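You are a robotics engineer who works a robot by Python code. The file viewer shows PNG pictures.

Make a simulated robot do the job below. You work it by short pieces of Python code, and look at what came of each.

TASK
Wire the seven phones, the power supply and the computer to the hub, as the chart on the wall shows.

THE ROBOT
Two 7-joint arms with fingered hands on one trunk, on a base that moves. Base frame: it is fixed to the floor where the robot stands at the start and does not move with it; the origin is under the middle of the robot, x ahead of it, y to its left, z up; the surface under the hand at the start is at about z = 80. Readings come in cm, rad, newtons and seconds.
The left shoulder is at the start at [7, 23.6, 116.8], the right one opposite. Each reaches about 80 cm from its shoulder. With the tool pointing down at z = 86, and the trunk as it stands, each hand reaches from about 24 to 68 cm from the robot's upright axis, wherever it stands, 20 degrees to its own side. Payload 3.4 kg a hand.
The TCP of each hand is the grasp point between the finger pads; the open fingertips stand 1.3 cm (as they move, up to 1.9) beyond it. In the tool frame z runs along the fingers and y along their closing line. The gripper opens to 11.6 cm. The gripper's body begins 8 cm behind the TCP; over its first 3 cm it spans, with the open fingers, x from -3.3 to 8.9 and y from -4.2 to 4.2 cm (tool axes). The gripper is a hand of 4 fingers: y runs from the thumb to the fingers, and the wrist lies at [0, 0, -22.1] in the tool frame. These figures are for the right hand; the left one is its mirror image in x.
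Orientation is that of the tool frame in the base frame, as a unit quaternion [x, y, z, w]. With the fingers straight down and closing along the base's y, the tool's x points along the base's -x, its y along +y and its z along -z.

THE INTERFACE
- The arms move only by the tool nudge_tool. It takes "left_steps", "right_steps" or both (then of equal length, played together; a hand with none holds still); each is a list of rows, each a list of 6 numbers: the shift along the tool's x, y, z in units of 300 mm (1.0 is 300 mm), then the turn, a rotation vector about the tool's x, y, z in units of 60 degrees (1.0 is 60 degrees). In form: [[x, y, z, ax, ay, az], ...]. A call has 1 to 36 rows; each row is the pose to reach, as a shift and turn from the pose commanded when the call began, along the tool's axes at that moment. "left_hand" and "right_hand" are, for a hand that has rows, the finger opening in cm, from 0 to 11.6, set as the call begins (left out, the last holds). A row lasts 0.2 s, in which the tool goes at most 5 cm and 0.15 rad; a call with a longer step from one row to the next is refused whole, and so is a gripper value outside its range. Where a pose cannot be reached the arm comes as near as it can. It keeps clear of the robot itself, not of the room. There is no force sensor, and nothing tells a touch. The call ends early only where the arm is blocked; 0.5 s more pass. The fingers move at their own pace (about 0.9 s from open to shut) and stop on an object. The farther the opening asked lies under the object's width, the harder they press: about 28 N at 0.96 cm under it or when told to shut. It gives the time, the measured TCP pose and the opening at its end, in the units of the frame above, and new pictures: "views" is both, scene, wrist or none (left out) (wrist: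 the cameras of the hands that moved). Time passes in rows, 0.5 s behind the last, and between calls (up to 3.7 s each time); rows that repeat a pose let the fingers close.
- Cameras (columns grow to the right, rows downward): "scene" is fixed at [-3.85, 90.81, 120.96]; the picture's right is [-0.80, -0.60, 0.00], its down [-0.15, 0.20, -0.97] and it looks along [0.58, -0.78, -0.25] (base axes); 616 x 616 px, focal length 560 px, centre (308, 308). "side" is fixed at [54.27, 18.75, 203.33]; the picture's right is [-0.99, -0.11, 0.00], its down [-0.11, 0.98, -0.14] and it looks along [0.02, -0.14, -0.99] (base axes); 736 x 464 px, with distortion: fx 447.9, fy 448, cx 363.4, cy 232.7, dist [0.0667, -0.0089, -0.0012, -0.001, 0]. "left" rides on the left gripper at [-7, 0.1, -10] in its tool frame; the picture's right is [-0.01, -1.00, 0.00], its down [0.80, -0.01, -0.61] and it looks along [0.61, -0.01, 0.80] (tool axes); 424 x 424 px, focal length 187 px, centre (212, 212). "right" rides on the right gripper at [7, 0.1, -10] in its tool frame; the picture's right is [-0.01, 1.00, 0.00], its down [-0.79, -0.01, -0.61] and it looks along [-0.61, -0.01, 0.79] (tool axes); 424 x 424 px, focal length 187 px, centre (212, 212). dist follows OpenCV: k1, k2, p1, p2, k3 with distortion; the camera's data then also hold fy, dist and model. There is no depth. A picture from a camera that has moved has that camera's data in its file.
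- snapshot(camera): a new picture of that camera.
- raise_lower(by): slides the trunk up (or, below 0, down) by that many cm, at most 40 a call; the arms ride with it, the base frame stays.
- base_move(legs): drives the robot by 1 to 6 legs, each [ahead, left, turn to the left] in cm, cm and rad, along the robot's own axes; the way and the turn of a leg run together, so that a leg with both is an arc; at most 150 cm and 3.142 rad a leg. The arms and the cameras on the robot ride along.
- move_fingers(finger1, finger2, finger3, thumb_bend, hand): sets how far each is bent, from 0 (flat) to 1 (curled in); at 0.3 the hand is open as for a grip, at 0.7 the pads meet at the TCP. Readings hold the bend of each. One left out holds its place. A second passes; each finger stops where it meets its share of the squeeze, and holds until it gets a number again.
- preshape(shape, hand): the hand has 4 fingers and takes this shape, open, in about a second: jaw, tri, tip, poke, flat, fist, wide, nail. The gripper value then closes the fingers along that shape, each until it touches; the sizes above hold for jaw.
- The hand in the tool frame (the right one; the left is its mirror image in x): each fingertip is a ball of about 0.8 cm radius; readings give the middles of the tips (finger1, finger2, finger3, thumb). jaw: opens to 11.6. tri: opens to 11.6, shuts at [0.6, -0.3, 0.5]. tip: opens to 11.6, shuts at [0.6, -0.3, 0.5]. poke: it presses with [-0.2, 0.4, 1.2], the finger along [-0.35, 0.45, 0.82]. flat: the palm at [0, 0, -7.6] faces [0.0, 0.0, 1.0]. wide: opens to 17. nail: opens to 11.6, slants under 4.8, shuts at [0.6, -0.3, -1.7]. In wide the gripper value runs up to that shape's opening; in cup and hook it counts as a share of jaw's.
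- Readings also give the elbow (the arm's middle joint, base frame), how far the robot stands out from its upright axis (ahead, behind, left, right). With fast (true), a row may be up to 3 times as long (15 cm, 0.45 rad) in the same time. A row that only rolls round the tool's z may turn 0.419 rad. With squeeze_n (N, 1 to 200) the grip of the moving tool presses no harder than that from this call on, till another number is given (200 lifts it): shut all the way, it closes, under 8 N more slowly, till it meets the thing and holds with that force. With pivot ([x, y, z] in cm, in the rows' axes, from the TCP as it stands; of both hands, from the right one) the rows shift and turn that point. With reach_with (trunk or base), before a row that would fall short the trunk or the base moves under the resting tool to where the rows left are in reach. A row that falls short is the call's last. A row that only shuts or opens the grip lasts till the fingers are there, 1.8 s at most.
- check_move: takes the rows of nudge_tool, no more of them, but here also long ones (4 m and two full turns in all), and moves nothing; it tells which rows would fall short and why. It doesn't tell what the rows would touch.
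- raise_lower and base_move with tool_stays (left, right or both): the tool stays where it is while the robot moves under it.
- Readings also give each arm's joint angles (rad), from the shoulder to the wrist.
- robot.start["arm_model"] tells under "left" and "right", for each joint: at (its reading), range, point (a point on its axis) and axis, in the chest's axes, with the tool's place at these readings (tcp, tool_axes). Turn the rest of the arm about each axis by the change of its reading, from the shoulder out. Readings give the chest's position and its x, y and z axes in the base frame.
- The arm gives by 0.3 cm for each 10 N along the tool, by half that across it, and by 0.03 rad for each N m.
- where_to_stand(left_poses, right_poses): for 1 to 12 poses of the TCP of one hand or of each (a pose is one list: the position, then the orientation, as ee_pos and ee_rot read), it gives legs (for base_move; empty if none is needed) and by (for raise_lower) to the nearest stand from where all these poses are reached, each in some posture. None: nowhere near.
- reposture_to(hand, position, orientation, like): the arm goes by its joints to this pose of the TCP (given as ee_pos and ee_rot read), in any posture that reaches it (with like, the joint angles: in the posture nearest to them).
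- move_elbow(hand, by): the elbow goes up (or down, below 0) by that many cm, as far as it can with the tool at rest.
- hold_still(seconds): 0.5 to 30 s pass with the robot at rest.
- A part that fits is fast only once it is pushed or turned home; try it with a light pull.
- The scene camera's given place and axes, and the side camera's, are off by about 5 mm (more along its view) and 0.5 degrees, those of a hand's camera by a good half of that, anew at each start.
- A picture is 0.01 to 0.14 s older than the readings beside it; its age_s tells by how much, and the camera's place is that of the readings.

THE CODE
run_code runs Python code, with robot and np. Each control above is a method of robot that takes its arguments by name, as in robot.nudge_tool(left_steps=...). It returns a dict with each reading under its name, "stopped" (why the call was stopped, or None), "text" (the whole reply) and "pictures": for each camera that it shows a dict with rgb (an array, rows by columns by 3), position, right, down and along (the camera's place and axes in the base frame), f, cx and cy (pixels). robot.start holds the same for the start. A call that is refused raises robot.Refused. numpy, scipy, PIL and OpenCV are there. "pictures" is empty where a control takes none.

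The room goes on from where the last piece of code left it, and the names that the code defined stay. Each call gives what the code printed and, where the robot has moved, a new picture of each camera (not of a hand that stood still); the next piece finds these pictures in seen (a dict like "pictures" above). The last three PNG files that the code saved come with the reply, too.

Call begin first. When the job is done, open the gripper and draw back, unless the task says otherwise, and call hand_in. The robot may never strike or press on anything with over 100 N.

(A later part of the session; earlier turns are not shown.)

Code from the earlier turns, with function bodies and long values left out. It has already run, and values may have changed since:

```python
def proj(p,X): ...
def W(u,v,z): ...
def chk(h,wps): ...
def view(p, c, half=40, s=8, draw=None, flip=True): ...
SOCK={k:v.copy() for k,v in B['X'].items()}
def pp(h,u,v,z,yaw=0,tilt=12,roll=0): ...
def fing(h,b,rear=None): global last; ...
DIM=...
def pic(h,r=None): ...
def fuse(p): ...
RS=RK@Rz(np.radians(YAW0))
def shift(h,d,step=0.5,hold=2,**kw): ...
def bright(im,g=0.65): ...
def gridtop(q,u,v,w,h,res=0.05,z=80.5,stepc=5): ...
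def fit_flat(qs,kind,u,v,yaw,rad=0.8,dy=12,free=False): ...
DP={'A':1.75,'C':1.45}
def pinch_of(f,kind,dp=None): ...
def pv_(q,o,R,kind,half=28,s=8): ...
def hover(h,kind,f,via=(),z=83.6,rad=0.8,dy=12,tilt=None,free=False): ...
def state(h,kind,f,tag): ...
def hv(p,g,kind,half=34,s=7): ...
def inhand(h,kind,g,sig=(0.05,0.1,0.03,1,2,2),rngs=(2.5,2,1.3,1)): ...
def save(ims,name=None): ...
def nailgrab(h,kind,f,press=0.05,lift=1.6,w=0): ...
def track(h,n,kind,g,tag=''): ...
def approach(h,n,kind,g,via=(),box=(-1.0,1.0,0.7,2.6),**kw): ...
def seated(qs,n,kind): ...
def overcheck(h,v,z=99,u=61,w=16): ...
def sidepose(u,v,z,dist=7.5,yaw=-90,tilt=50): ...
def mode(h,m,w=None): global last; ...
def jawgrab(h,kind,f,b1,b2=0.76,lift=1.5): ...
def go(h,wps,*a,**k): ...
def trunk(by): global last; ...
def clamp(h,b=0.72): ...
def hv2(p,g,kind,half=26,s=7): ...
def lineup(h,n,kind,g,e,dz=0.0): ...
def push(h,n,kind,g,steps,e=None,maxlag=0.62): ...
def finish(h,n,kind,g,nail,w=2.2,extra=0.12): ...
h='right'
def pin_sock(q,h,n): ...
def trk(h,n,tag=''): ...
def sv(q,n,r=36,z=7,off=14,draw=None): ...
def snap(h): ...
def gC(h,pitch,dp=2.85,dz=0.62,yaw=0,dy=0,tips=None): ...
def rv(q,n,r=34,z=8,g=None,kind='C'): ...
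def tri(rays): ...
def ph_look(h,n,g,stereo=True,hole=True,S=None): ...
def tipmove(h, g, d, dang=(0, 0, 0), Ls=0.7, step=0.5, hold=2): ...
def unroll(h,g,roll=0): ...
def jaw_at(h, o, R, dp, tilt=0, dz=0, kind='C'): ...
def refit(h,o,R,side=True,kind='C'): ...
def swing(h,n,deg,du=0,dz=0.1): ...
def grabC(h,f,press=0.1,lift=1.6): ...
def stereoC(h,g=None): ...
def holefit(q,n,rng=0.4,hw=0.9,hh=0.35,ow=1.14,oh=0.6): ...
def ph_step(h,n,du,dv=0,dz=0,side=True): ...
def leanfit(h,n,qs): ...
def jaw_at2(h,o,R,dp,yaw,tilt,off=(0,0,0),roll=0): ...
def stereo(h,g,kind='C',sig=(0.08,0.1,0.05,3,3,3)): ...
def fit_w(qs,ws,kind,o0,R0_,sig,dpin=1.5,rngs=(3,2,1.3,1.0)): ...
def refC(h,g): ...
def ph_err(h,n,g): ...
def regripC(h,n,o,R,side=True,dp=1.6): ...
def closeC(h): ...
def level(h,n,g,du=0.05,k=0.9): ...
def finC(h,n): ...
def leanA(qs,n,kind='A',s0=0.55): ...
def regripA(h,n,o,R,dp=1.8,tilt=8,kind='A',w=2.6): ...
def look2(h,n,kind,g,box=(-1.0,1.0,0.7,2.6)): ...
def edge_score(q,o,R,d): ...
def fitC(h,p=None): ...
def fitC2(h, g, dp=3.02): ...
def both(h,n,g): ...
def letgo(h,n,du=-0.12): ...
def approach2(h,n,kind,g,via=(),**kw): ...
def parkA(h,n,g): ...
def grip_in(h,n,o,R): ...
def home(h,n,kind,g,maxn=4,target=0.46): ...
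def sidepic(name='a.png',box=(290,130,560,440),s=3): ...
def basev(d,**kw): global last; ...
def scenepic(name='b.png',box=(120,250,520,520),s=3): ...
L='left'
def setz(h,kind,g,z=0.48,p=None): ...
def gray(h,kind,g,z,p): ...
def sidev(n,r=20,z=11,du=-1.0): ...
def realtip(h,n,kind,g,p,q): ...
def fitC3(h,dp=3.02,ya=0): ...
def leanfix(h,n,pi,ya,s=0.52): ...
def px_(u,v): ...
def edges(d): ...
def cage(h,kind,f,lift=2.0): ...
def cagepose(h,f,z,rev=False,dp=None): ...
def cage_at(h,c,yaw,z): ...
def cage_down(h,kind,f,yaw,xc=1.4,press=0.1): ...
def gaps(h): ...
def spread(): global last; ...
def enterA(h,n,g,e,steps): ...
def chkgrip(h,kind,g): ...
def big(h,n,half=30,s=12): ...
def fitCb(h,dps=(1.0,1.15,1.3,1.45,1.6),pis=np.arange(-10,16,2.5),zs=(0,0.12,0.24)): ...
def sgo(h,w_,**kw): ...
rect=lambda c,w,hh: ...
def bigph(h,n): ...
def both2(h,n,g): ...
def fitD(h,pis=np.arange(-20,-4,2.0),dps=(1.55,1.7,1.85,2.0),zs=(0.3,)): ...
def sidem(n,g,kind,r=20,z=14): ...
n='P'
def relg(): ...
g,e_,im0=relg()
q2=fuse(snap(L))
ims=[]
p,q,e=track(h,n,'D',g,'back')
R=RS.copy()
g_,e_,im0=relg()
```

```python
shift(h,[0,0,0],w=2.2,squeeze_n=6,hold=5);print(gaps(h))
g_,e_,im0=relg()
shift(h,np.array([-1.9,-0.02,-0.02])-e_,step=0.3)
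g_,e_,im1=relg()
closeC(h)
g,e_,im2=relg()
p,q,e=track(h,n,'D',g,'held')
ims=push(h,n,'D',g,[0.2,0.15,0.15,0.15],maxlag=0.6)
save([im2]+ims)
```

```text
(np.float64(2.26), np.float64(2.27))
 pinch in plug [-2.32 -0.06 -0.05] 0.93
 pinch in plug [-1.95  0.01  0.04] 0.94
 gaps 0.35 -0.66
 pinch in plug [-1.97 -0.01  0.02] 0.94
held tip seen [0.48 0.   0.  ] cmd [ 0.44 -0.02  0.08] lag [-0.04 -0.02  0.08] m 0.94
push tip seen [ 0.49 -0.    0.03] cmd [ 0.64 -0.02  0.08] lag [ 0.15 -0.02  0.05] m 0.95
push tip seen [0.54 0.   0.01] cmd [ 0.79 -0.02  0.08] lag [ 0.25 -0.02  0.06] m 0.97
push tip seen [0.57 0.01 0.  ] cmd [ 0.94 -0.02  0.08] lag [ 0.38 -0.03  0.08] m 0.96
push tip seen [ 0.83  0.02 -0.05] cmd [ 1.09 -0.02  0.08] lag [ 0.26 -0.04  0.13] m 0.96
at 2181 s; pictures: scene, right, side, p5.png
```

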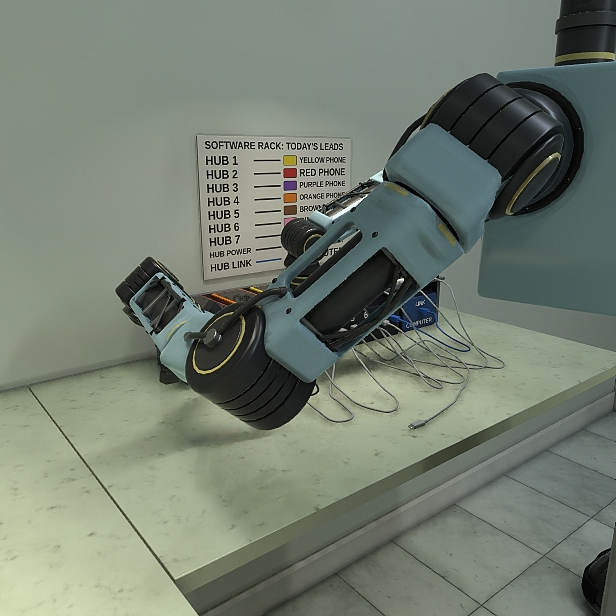

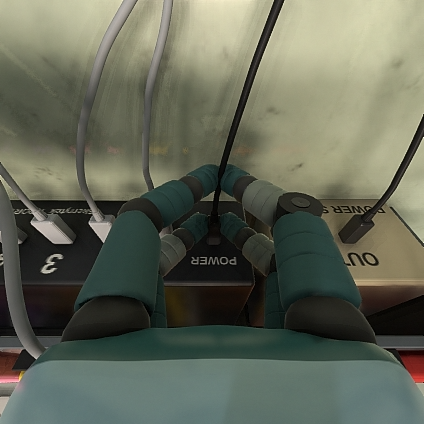

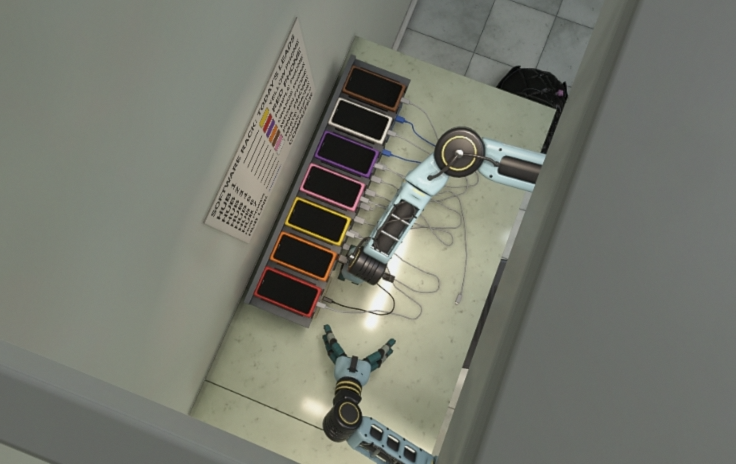

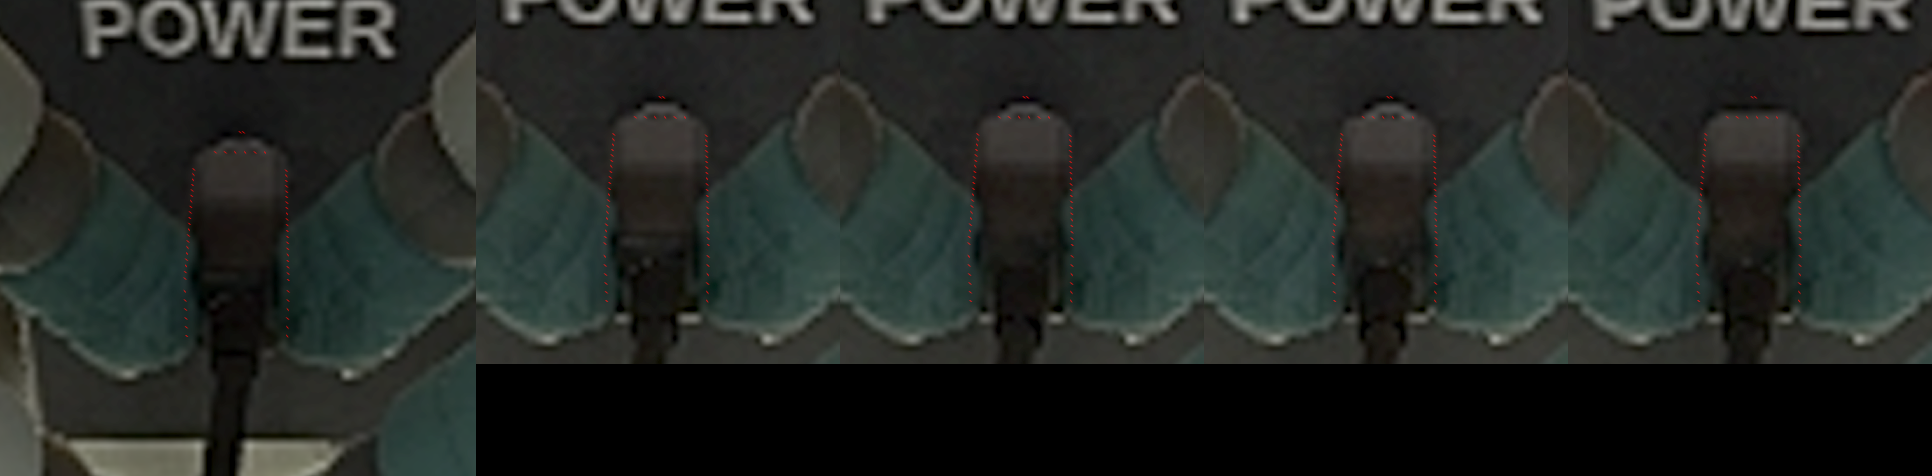

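```python
ims=push(h,n,'D',g,[0.15,0.15,0.12,0.12],maxlag=0.52)
save(ims+[sidem(n,g,'D',r=16,z=12)])
```

```text
push tip seen [0.98 0.02 0.  ] cmd [ 1.24 -0.02  0.08] lag [ 0.26 -0.04  0.07] m 0.94
push tip seen [ 0.99  0.01 -0.  ] cmd [ 1.39 -0.02  0.08] lag [ 0.4  -0.03  0.08] m 0.94
push tip seen [ 1.04  0.02 -0.  ] cmd [ 1.51 -0.02  0.08] lag [ 0.47 -0.04  0.08] m 0.96
push tip seen [1.03 0.02 0.01] cmd [ 1.63 -0.02  0.08] lag [ 0.6  -0.04  0.07] m 0.96
at 2183 s; pictures: scene, side, p6.png
```

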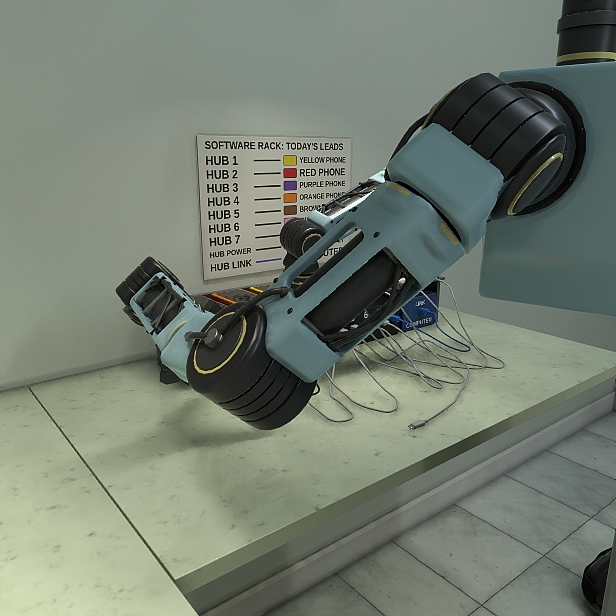

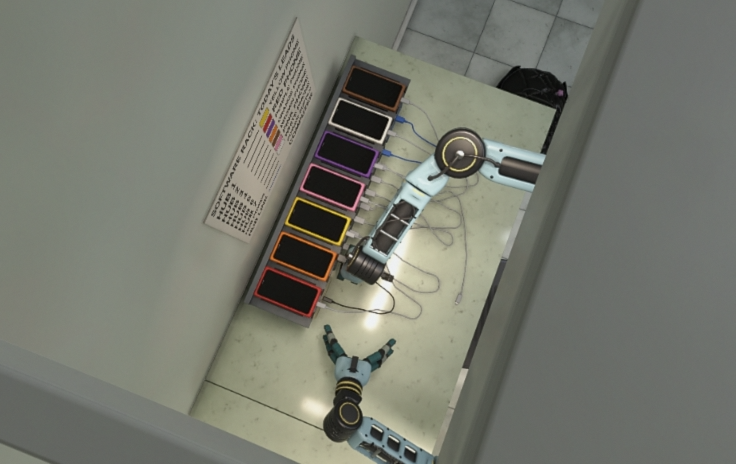

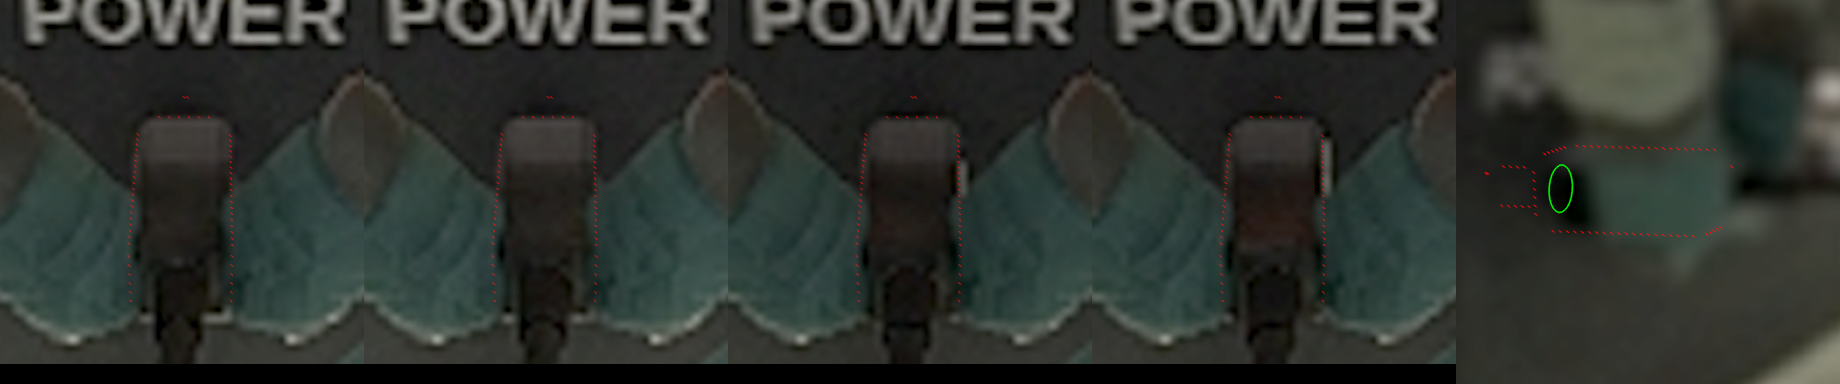

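```python
ims=finish(h,n,'D',g,True,w=2.3,extra=0)
q2=fuse(snap(L));S=W(*SOCK[n])
save(ims+[bright(view(q2,proj(q2,S-RS[:,0]*1.3)[0],18,12),.55)])
```

```text
home? tip seen [1.03 0.02 0.01] cmd [ 1.63 -0.02  0.08] lag [ 0.6  -0.04  0.07] m 0.96
pull  tip seen [ 1.    0.01 -0.05] cmd [ 0.81 -0.02  0.08] lag [-0.19 -0.03  0.13] m 0.96
open  tip seen [1.14 0.01 0.01] cmd [ 0.96 -0.02  0.08] lag [-0.17 -0.03  0.07] m 0.95
up    tip seen [ 0.23 -0.11  2.61] cmd [ 0.16 -0.02  2.68] lag [-0.07  0.09  0.06] m 0.88
fit: shift [0.021 0.005 0.006] roll,pitch,yaw [ 1.  -3.1 -0.7] n [44, 47] med px 0.15
body front from face [0.02 0.01 0.01]
at 2188 s; pictures: scene, right, side, p0.png
```

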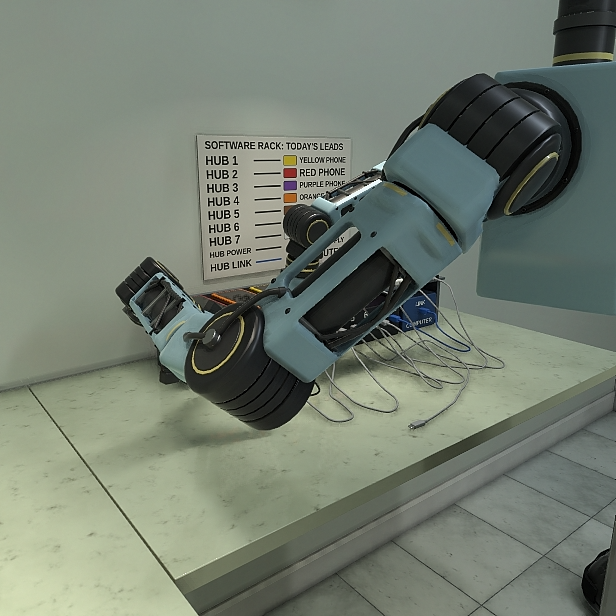

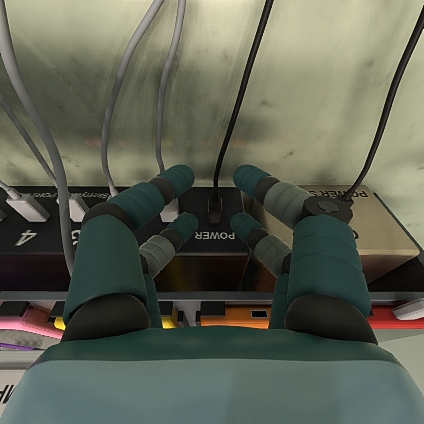

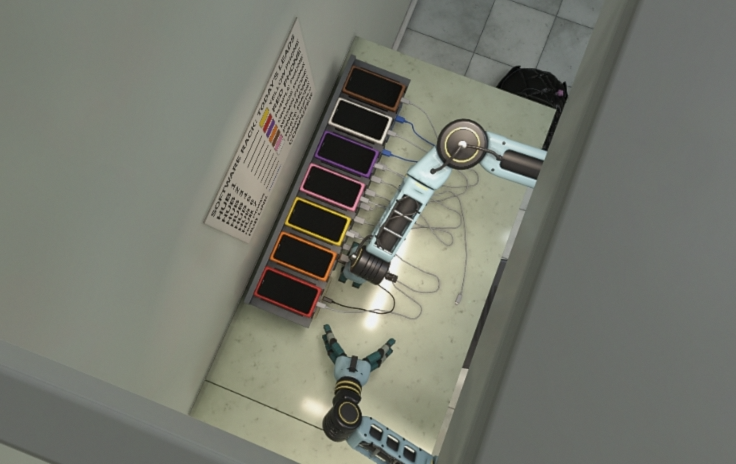

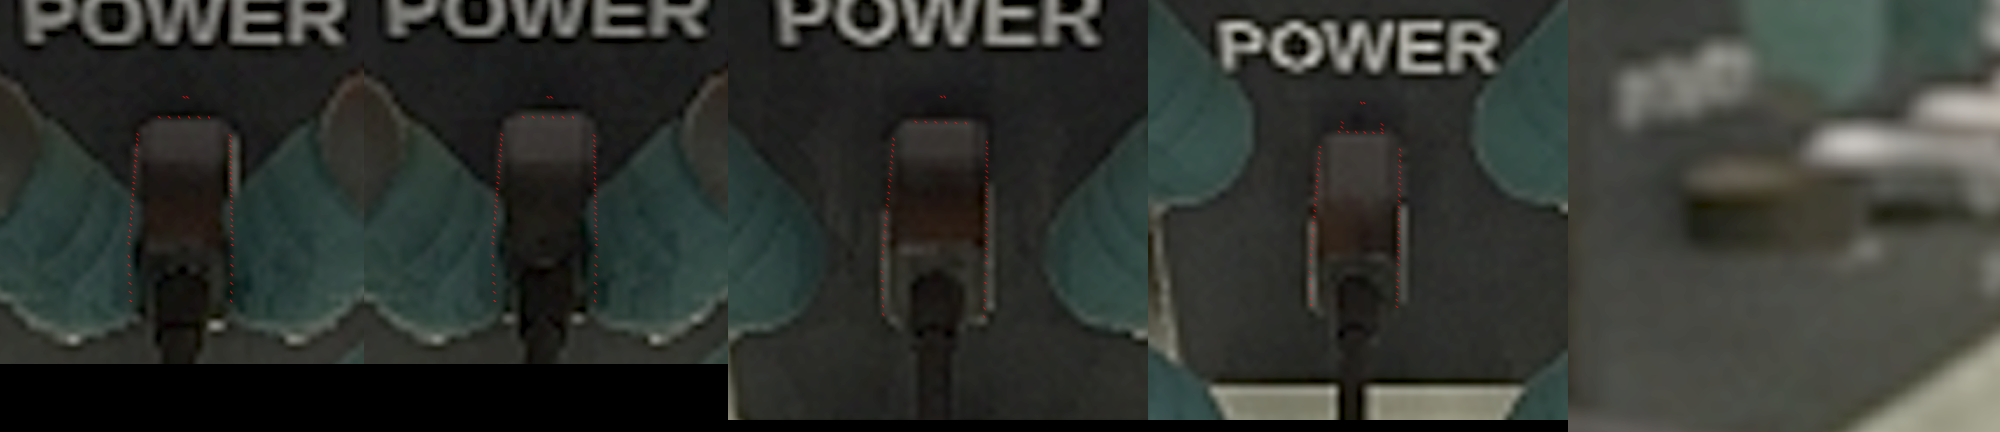

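```python
sgo(h,[pp(h,50,27,89,0,8),pp(h,45,27,97,0,5)],step=2)
sgo(L,[sidepose(47.5,30,94,17,-80,45),pp(L,44,60,102,-70,30)],astep=0.14)
sgo(L,[pp(L,30,57,108,0,20)],astep=0.14)
shift(h,[0,0,0],w=8,hold=4)
sgo(h,[pp(h,44,12,99,0,0)],step=3)
q=fuse(pic(h))
save([gridtop(q,40,12,44,36,0.035,z=81)])
scenepic('b.png',(280,290,520,450),6)
```

```text
right pinch [44.951 27.093 96.884] err [-0.05   0.087 -0.123] deg [ 0.01 -0.2   0.18]
left pinch [ 43.756  60.111 101.924] err [-0.251  0.109 -0.074] deg [ 0.06 -0.    0.22]
left pinch [ 29.886  57.32  107.961] err [-0.113  0.31  -0.045] deg [ 0.26 -0.18  0.36]
right pinch [44.062 11.936 98.957] err [ 0.063 -0.062 -0.04 ] deg [-0.13  0.1  -0.03]
at 2199 s; pictures: scene, right, left, side, p1.png, b.png
```

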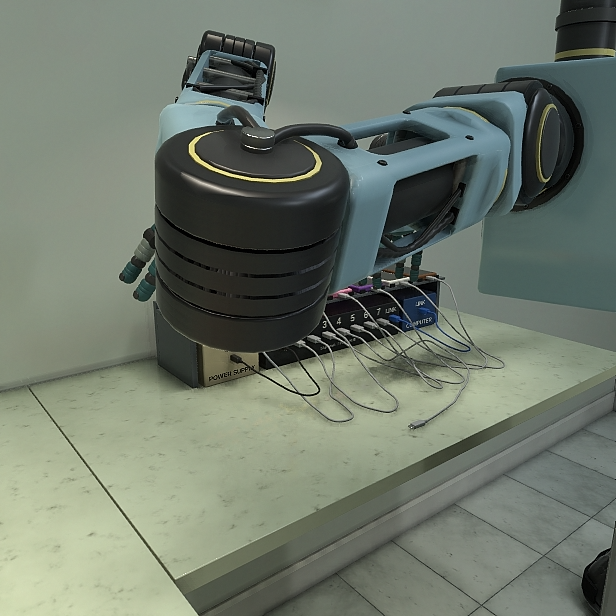

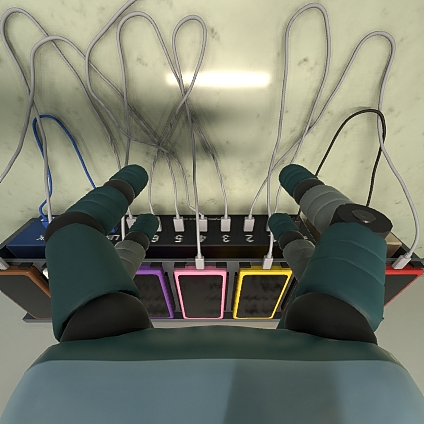

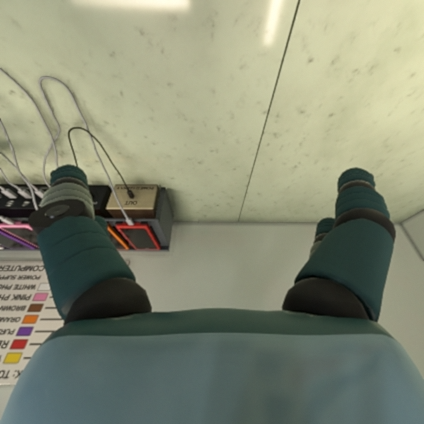

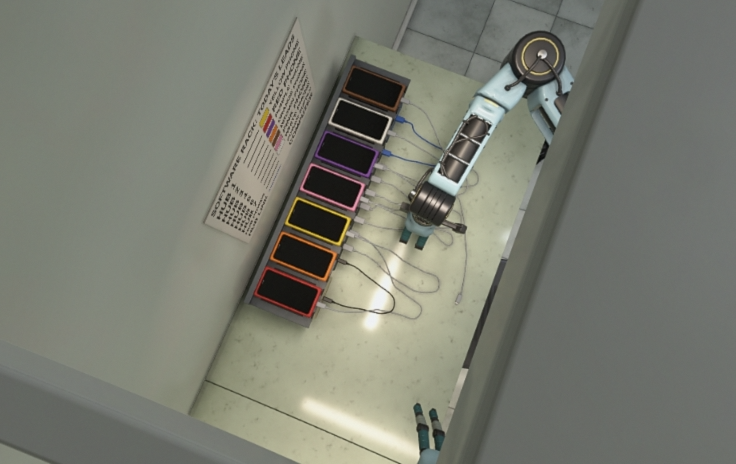

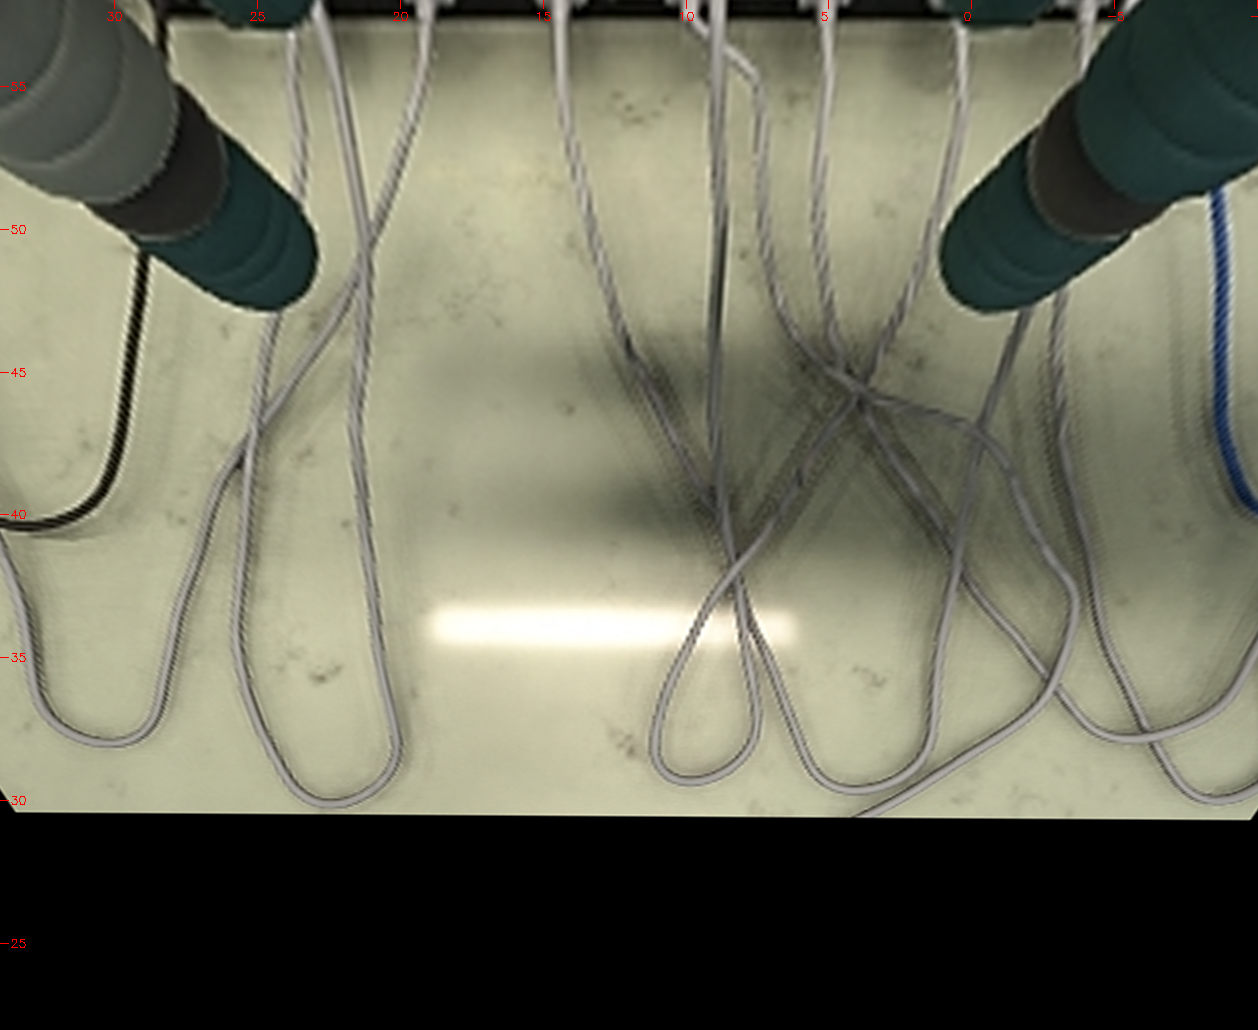

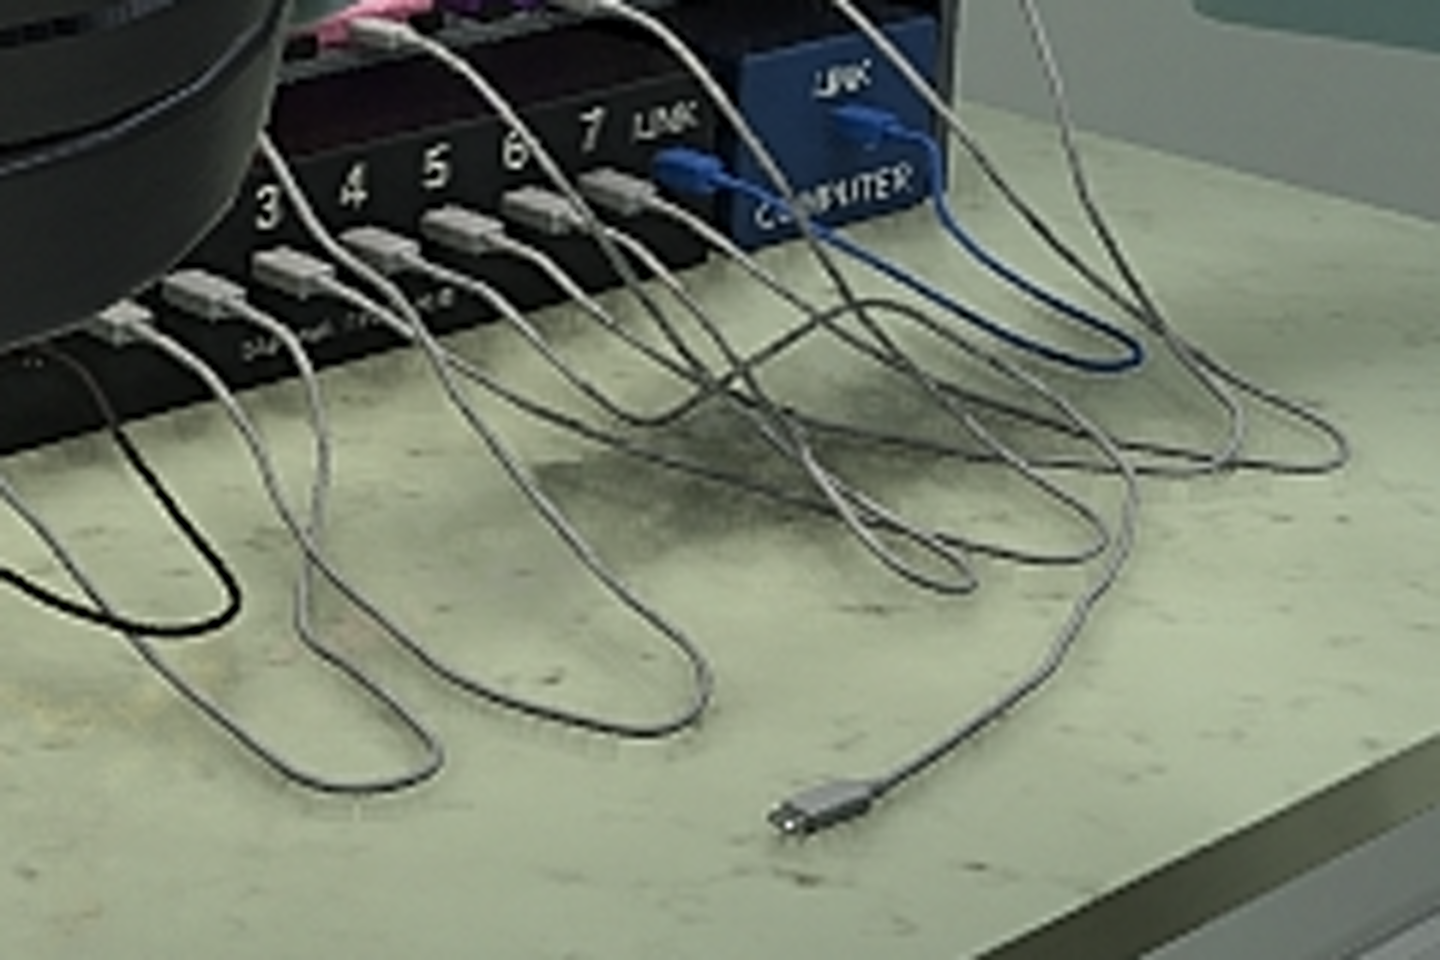

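```python
print(DIM['C'])
DP['C']=2.85;TILT=0
f=np.array([23.9,24.5,88.])
w_=[pp(h,33,17,97,45,0),pp(h,*pinch_of(f,'C'),86.5,f[2],0),pp(h,*pinch_of(f,'C'),80.8,f[2],0),pp(h,28,26,88,65,0),pp(h,38,29,93,30,0),pp(h,48,29,95.7,0,0),pp(h,55,29,95.7,0,0)]
print(chk(h,w_))
import linecache
hits=[i for i in range(300,450) if 'grabC(h' in ''.join(linecache.getlines('code%d'%i))]
print(hits)
```

```text
{'L': 2.27, 'W': 1.1, 'H': 0.72, 'Ls': 0.7, 'Ws': 0.82, 'Hs': 0.26, 'r': 0.12, 'cl': 0.15, 'ch': 0.09, 'cw': 0.1}
every row is in reach
right fingertips at the last pose, as now bent (base frame): [[58.5, 18.9, 95.7], [62.1, 17.9, 95.7], [59.6, 8.6, 95.7], [55.9, 9.7, 95.8]]
[333, 370, 404, 449]
at 2199 s; pictures: scene, side
```

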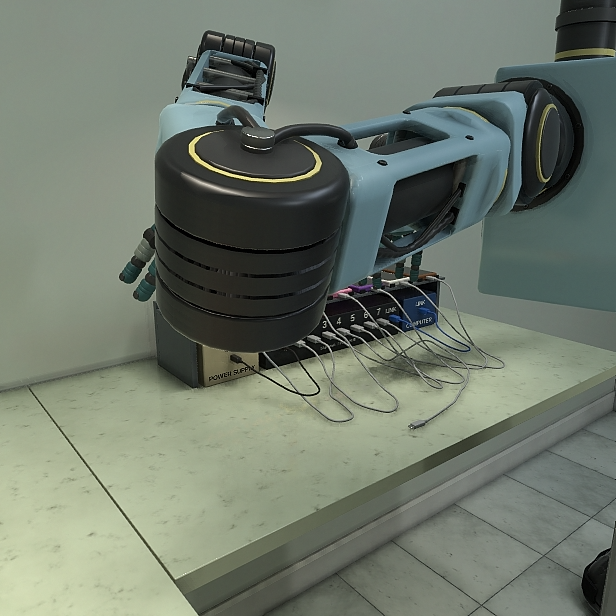

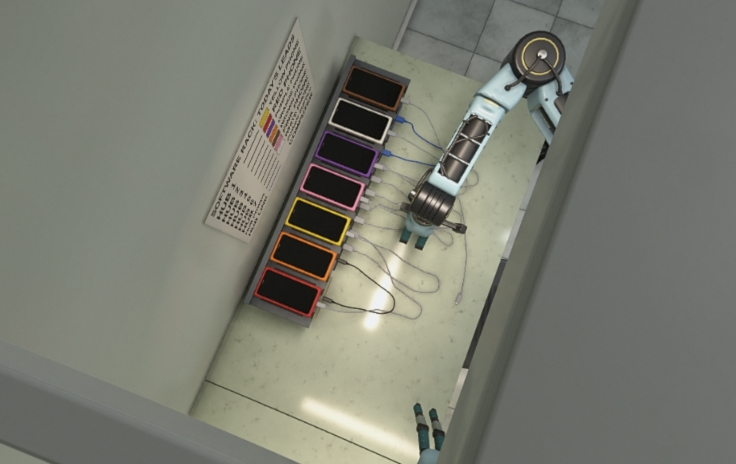

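```python
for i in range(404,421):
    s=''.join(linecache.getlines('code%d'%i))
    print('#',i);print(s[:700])
mode(h,'nail',1.6)
f=hover(h,'C',f,[pp(h,33,17,97,45,0)],z=83,tilt=0,rad=0.6,dy=8)
```

```text
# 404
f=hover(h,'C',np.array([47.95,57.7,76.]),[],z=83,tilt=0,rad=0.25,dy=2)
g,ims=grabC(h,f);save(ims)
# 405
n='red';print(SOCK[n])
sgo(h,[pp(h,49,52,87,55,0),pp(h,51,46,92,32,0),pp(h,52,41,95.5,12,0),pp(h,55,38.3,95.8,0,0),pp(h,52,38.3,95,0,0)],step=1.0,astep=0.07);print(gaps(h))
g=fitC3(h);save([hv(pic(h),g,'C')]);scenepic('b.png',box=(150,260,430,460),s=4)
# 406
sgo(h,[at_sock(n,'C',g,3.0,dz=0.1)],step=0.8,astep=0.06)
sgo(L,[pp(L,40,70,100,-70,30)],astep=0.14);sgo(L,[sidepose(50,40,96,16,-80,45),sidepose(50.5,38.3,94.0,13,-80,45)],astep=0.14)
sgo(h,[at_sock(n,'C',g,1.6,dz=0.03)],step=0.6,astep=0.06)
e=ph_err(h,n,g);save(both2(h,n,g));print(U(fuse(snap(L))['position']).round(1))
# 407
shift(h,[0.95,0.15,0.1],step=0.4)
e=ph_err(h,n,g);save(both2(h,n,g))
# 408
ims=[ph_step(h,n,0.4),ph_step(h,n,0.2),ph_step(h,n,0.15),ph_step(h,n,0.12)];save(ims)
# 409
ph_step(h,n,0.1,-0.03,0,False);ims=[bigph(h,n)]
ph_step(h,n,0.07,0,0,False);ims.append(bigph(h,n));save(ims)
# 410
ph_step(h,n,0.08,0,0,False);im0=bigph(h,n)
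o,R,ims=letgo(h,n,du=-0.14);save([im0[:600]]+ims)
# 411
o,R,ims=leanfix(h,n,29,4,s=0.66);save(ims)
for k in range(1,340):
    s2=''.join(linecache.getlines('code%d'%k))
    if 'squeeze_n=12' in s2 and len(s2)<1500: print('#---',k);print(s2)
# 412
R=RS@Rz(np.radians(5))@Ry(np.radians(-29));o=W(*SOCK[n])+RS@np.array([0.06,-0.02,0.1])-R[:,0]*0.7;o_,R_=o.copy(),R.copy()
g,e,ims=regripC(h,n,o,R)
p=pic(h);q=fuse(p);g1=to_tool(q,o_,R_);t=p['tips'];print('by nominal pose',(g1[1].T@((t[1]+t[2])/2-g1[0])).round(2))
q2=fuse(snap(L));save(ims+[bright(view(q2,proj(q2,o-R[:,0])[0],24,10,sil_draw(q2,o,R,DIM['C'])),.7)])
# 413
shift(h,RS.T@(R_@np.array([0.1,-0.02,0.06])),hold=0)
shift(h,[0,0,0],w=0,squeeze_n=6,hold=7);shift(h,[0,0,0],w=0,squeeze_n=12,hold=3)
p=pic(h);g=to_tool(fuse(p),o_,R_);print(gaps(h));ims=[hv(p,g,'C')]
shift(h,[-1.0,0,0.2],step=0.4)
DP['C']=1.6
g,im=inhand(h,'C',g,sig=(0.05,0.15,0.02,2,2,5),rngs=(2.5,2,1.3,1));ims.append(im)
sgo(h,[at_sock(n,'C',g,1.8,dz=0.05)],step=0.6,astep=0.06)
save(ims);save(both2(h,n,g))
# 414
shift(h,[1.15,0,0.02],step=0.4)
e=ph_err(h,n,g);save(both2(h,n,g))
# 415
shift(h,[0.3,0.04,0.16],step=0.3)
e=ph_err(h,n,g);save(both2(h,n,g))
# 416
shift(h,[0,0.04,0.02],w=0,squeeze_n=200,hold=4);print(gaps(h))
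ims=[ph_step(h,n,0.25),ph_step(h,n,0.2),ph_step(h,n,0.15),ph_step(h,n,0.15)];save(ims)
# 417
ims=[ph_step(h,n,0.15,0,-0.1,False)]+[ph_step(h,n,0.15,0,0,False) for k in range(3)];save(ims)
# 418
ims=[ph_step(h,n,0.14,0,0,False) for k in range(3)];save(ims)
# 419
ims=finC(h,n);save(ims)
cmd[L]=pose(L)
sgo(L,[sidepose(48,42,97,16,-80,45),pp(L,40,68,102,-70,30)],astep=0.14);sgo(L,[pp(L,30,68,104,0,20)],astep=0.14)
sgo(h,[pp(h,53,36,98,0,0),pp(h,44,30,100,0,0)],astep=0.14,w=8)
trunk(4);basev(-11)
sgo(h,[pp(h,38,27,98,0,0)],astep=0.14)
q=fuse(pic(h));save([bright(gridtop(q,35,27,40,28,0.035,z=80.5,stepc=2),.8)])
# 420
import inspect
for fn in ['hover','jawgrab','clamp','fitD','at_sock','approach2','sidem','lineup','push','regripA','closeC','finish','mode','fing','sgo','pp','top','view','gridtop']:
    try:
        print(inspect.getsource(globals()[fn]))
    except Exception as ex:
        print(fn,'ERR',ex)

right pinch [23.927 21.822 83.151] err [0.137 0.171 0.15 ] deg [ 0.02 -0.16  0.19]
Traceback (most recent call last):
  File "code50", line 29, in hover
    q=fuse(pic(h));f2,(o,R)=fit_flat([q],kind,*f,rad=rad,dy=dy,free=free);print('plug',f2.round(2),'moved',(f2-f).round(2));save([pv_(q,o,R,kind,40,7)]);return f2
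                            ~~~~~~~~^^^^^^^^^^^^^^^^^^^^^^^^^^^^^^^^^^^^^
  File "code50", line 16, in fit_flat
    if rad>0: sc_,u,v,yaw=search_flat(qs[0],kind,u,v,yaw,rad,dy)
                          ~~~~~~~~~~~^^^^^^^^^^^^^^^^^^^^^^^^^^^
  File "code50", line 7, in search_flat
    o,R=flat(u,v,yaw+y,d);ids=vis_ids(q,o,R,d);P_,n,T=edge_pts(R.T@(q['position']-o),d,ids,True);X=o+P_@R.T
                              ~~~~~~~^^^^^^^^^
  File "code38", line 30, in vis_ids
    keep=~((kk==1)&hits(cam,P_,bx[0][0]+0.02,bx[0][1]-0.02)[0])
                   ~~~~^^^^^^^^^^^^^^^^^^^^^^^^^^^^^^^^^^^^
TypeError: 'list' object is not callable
at 2206 s; pictures: scene, right, side
```

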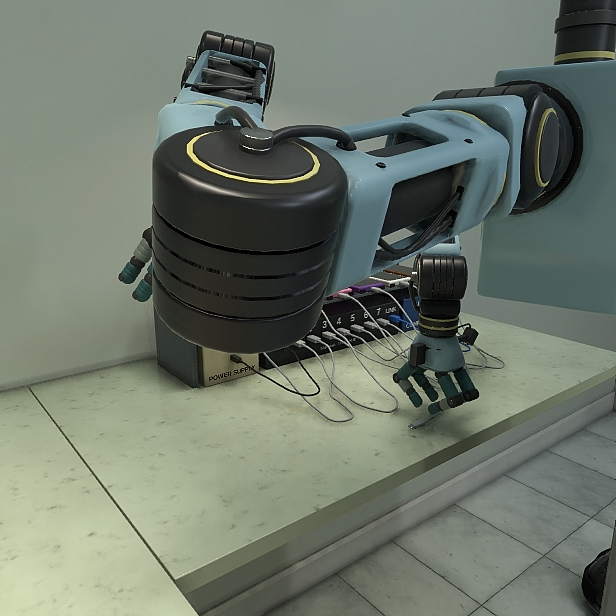

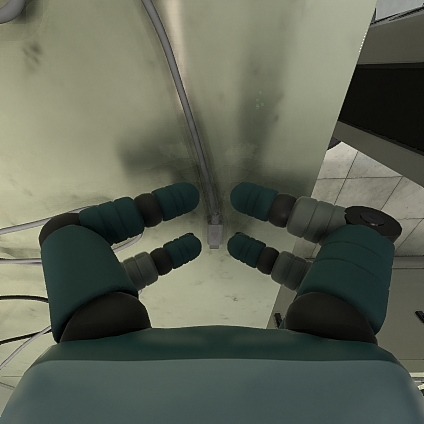

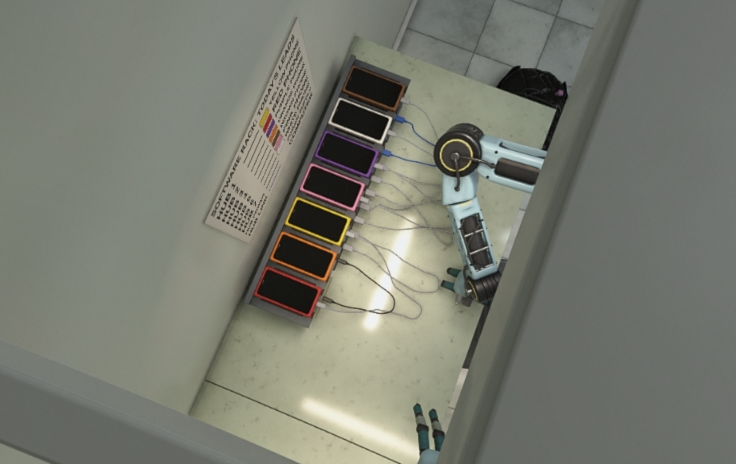

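```python
import ast
def restore(name):
    src=None
    for i_ in range(1,450):
        s_=''.join(linecache.getlines('code%d'%i_))
        if 'def %s('%name in s_:
            try:
                for nd in ast.parse(s_).body:
                    if isinstance(nd,ast.FunctionDef) and nd.name==name: src=ast.get_source_segment(s_,nd)
            except Exception: pass
    exec(src,globals());print(src)
restore('hits')
q=fuse(pic(h));f,(o,R)=fit_flat([q],'C',*f,rad=0.6,dy=8);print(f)
save([pv_(q,o,R,'C',40,7),gridtop(q,24,19,16,10,0.025,z=80.3,stepc=2)])
```

```text
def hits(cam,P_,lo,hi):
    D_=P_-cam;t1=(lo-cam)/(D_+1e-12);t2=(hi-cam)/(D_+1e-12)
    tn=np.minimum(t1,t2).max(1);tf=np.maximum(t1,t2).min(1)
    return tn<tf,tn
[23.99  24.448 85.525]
at 2206 s; pictures: p2.png
```

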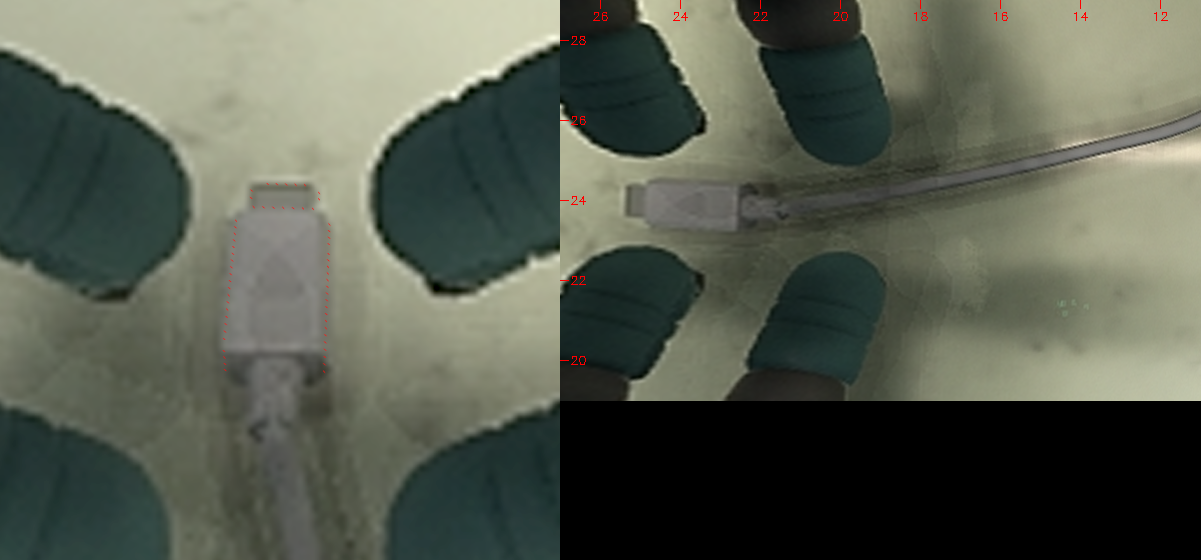

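```python
shift(h,[0,0,0],w=2.1,hold=4)
g,ims=grabC(h,np.array([f[0],f[1],87.5]));save(ims+[bright(view(pic(h),(212,195),60,4),.7)])
```

```text
pinch in plug frame [-2.68 -0.19  1.32] yaw 85.8
down [-2.94  0.18  0.41] read-cmd z 0.05
shut gaps -0.48 -0.32
in hand: shift [-0.014  0.021  0.003] roll,pitch,yaw [-0.   0.2 -0.8] n 39 med px 0.29
  start (10, 0, 0.05) pinch in plug [-2.87 -0.07  0.67] gaps -0.41 -0.4 pitch up 9.8
at 2213 s; pictures: scene, right, side, p3.png
```

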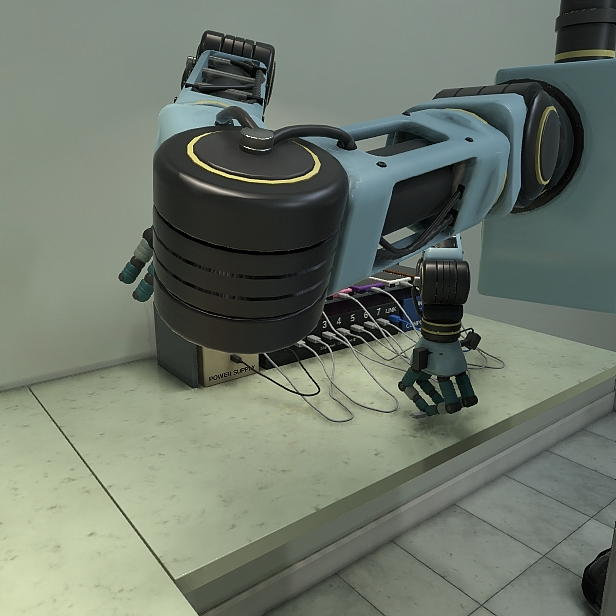

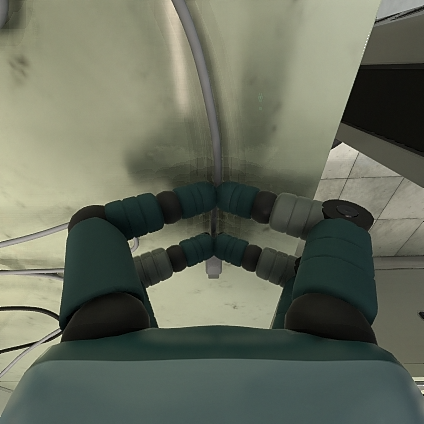

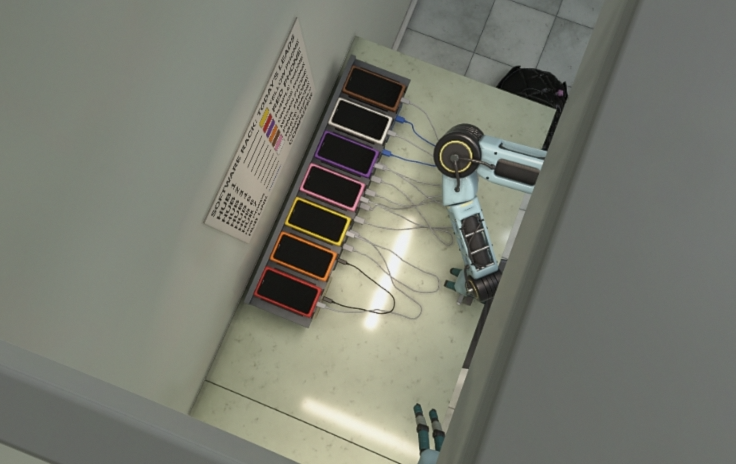

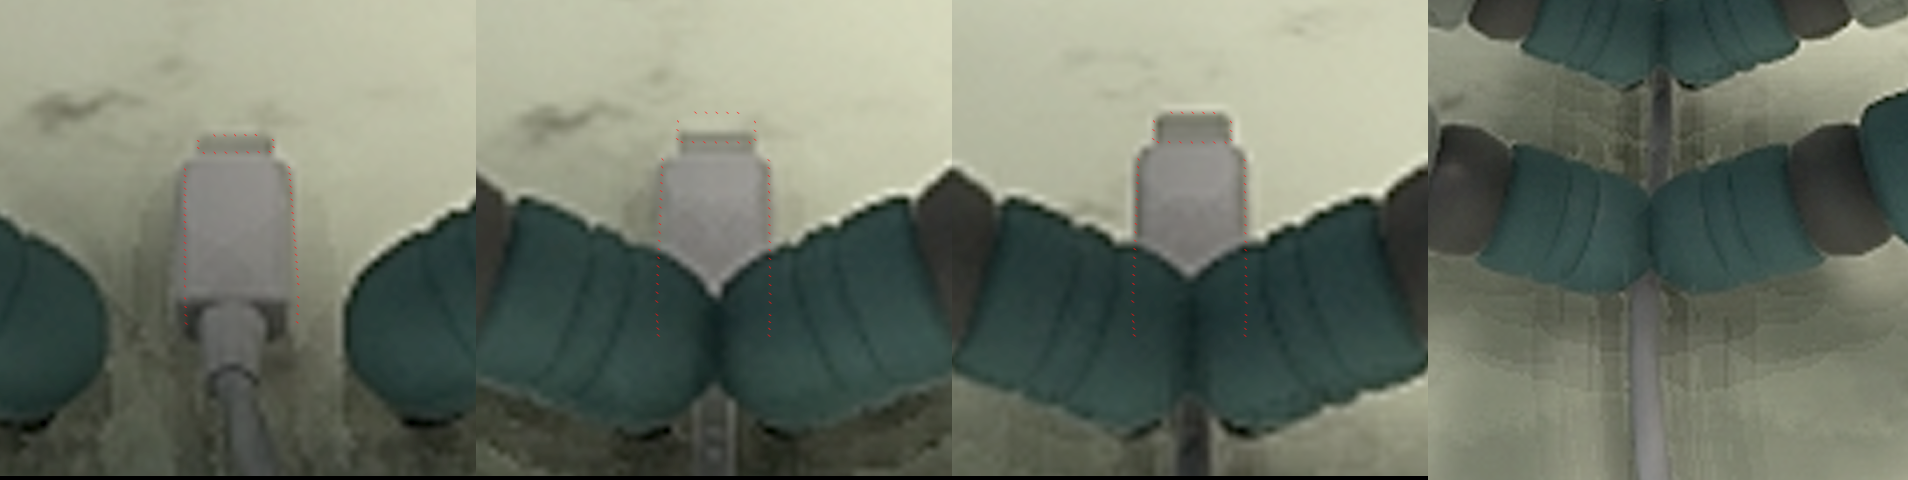

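```python
n='orange'
sgo(h,[pp(h,26,24,87,72,0),pp(h,32,28,91,52,0),pp(h,40,30,94,30,0)],step=1.0,astep=0.07);print(gaps(h))
g=fitC3(h);save([hv(pic(h),g,'C')]);scenepic('b.png',(240,270,520,450),5)
```

```text
right pinch [40.027 30.031 93.975] err [ 0.026  0.043 -0.03 ] deg [ 0.36  0.03 -0.04]
(np.float64(-0.41), np.float64(-0.4))
in hand: shift [-0.     0.013  0.   ] roll,pitch,yaw [-0.   0.1  0. ] n 24 med px 0.31
  pitch up 2.4 (np.float64(2.5), 0.05)
at 2218 s; pictures: scene, right, side, p4.png, b.png
```

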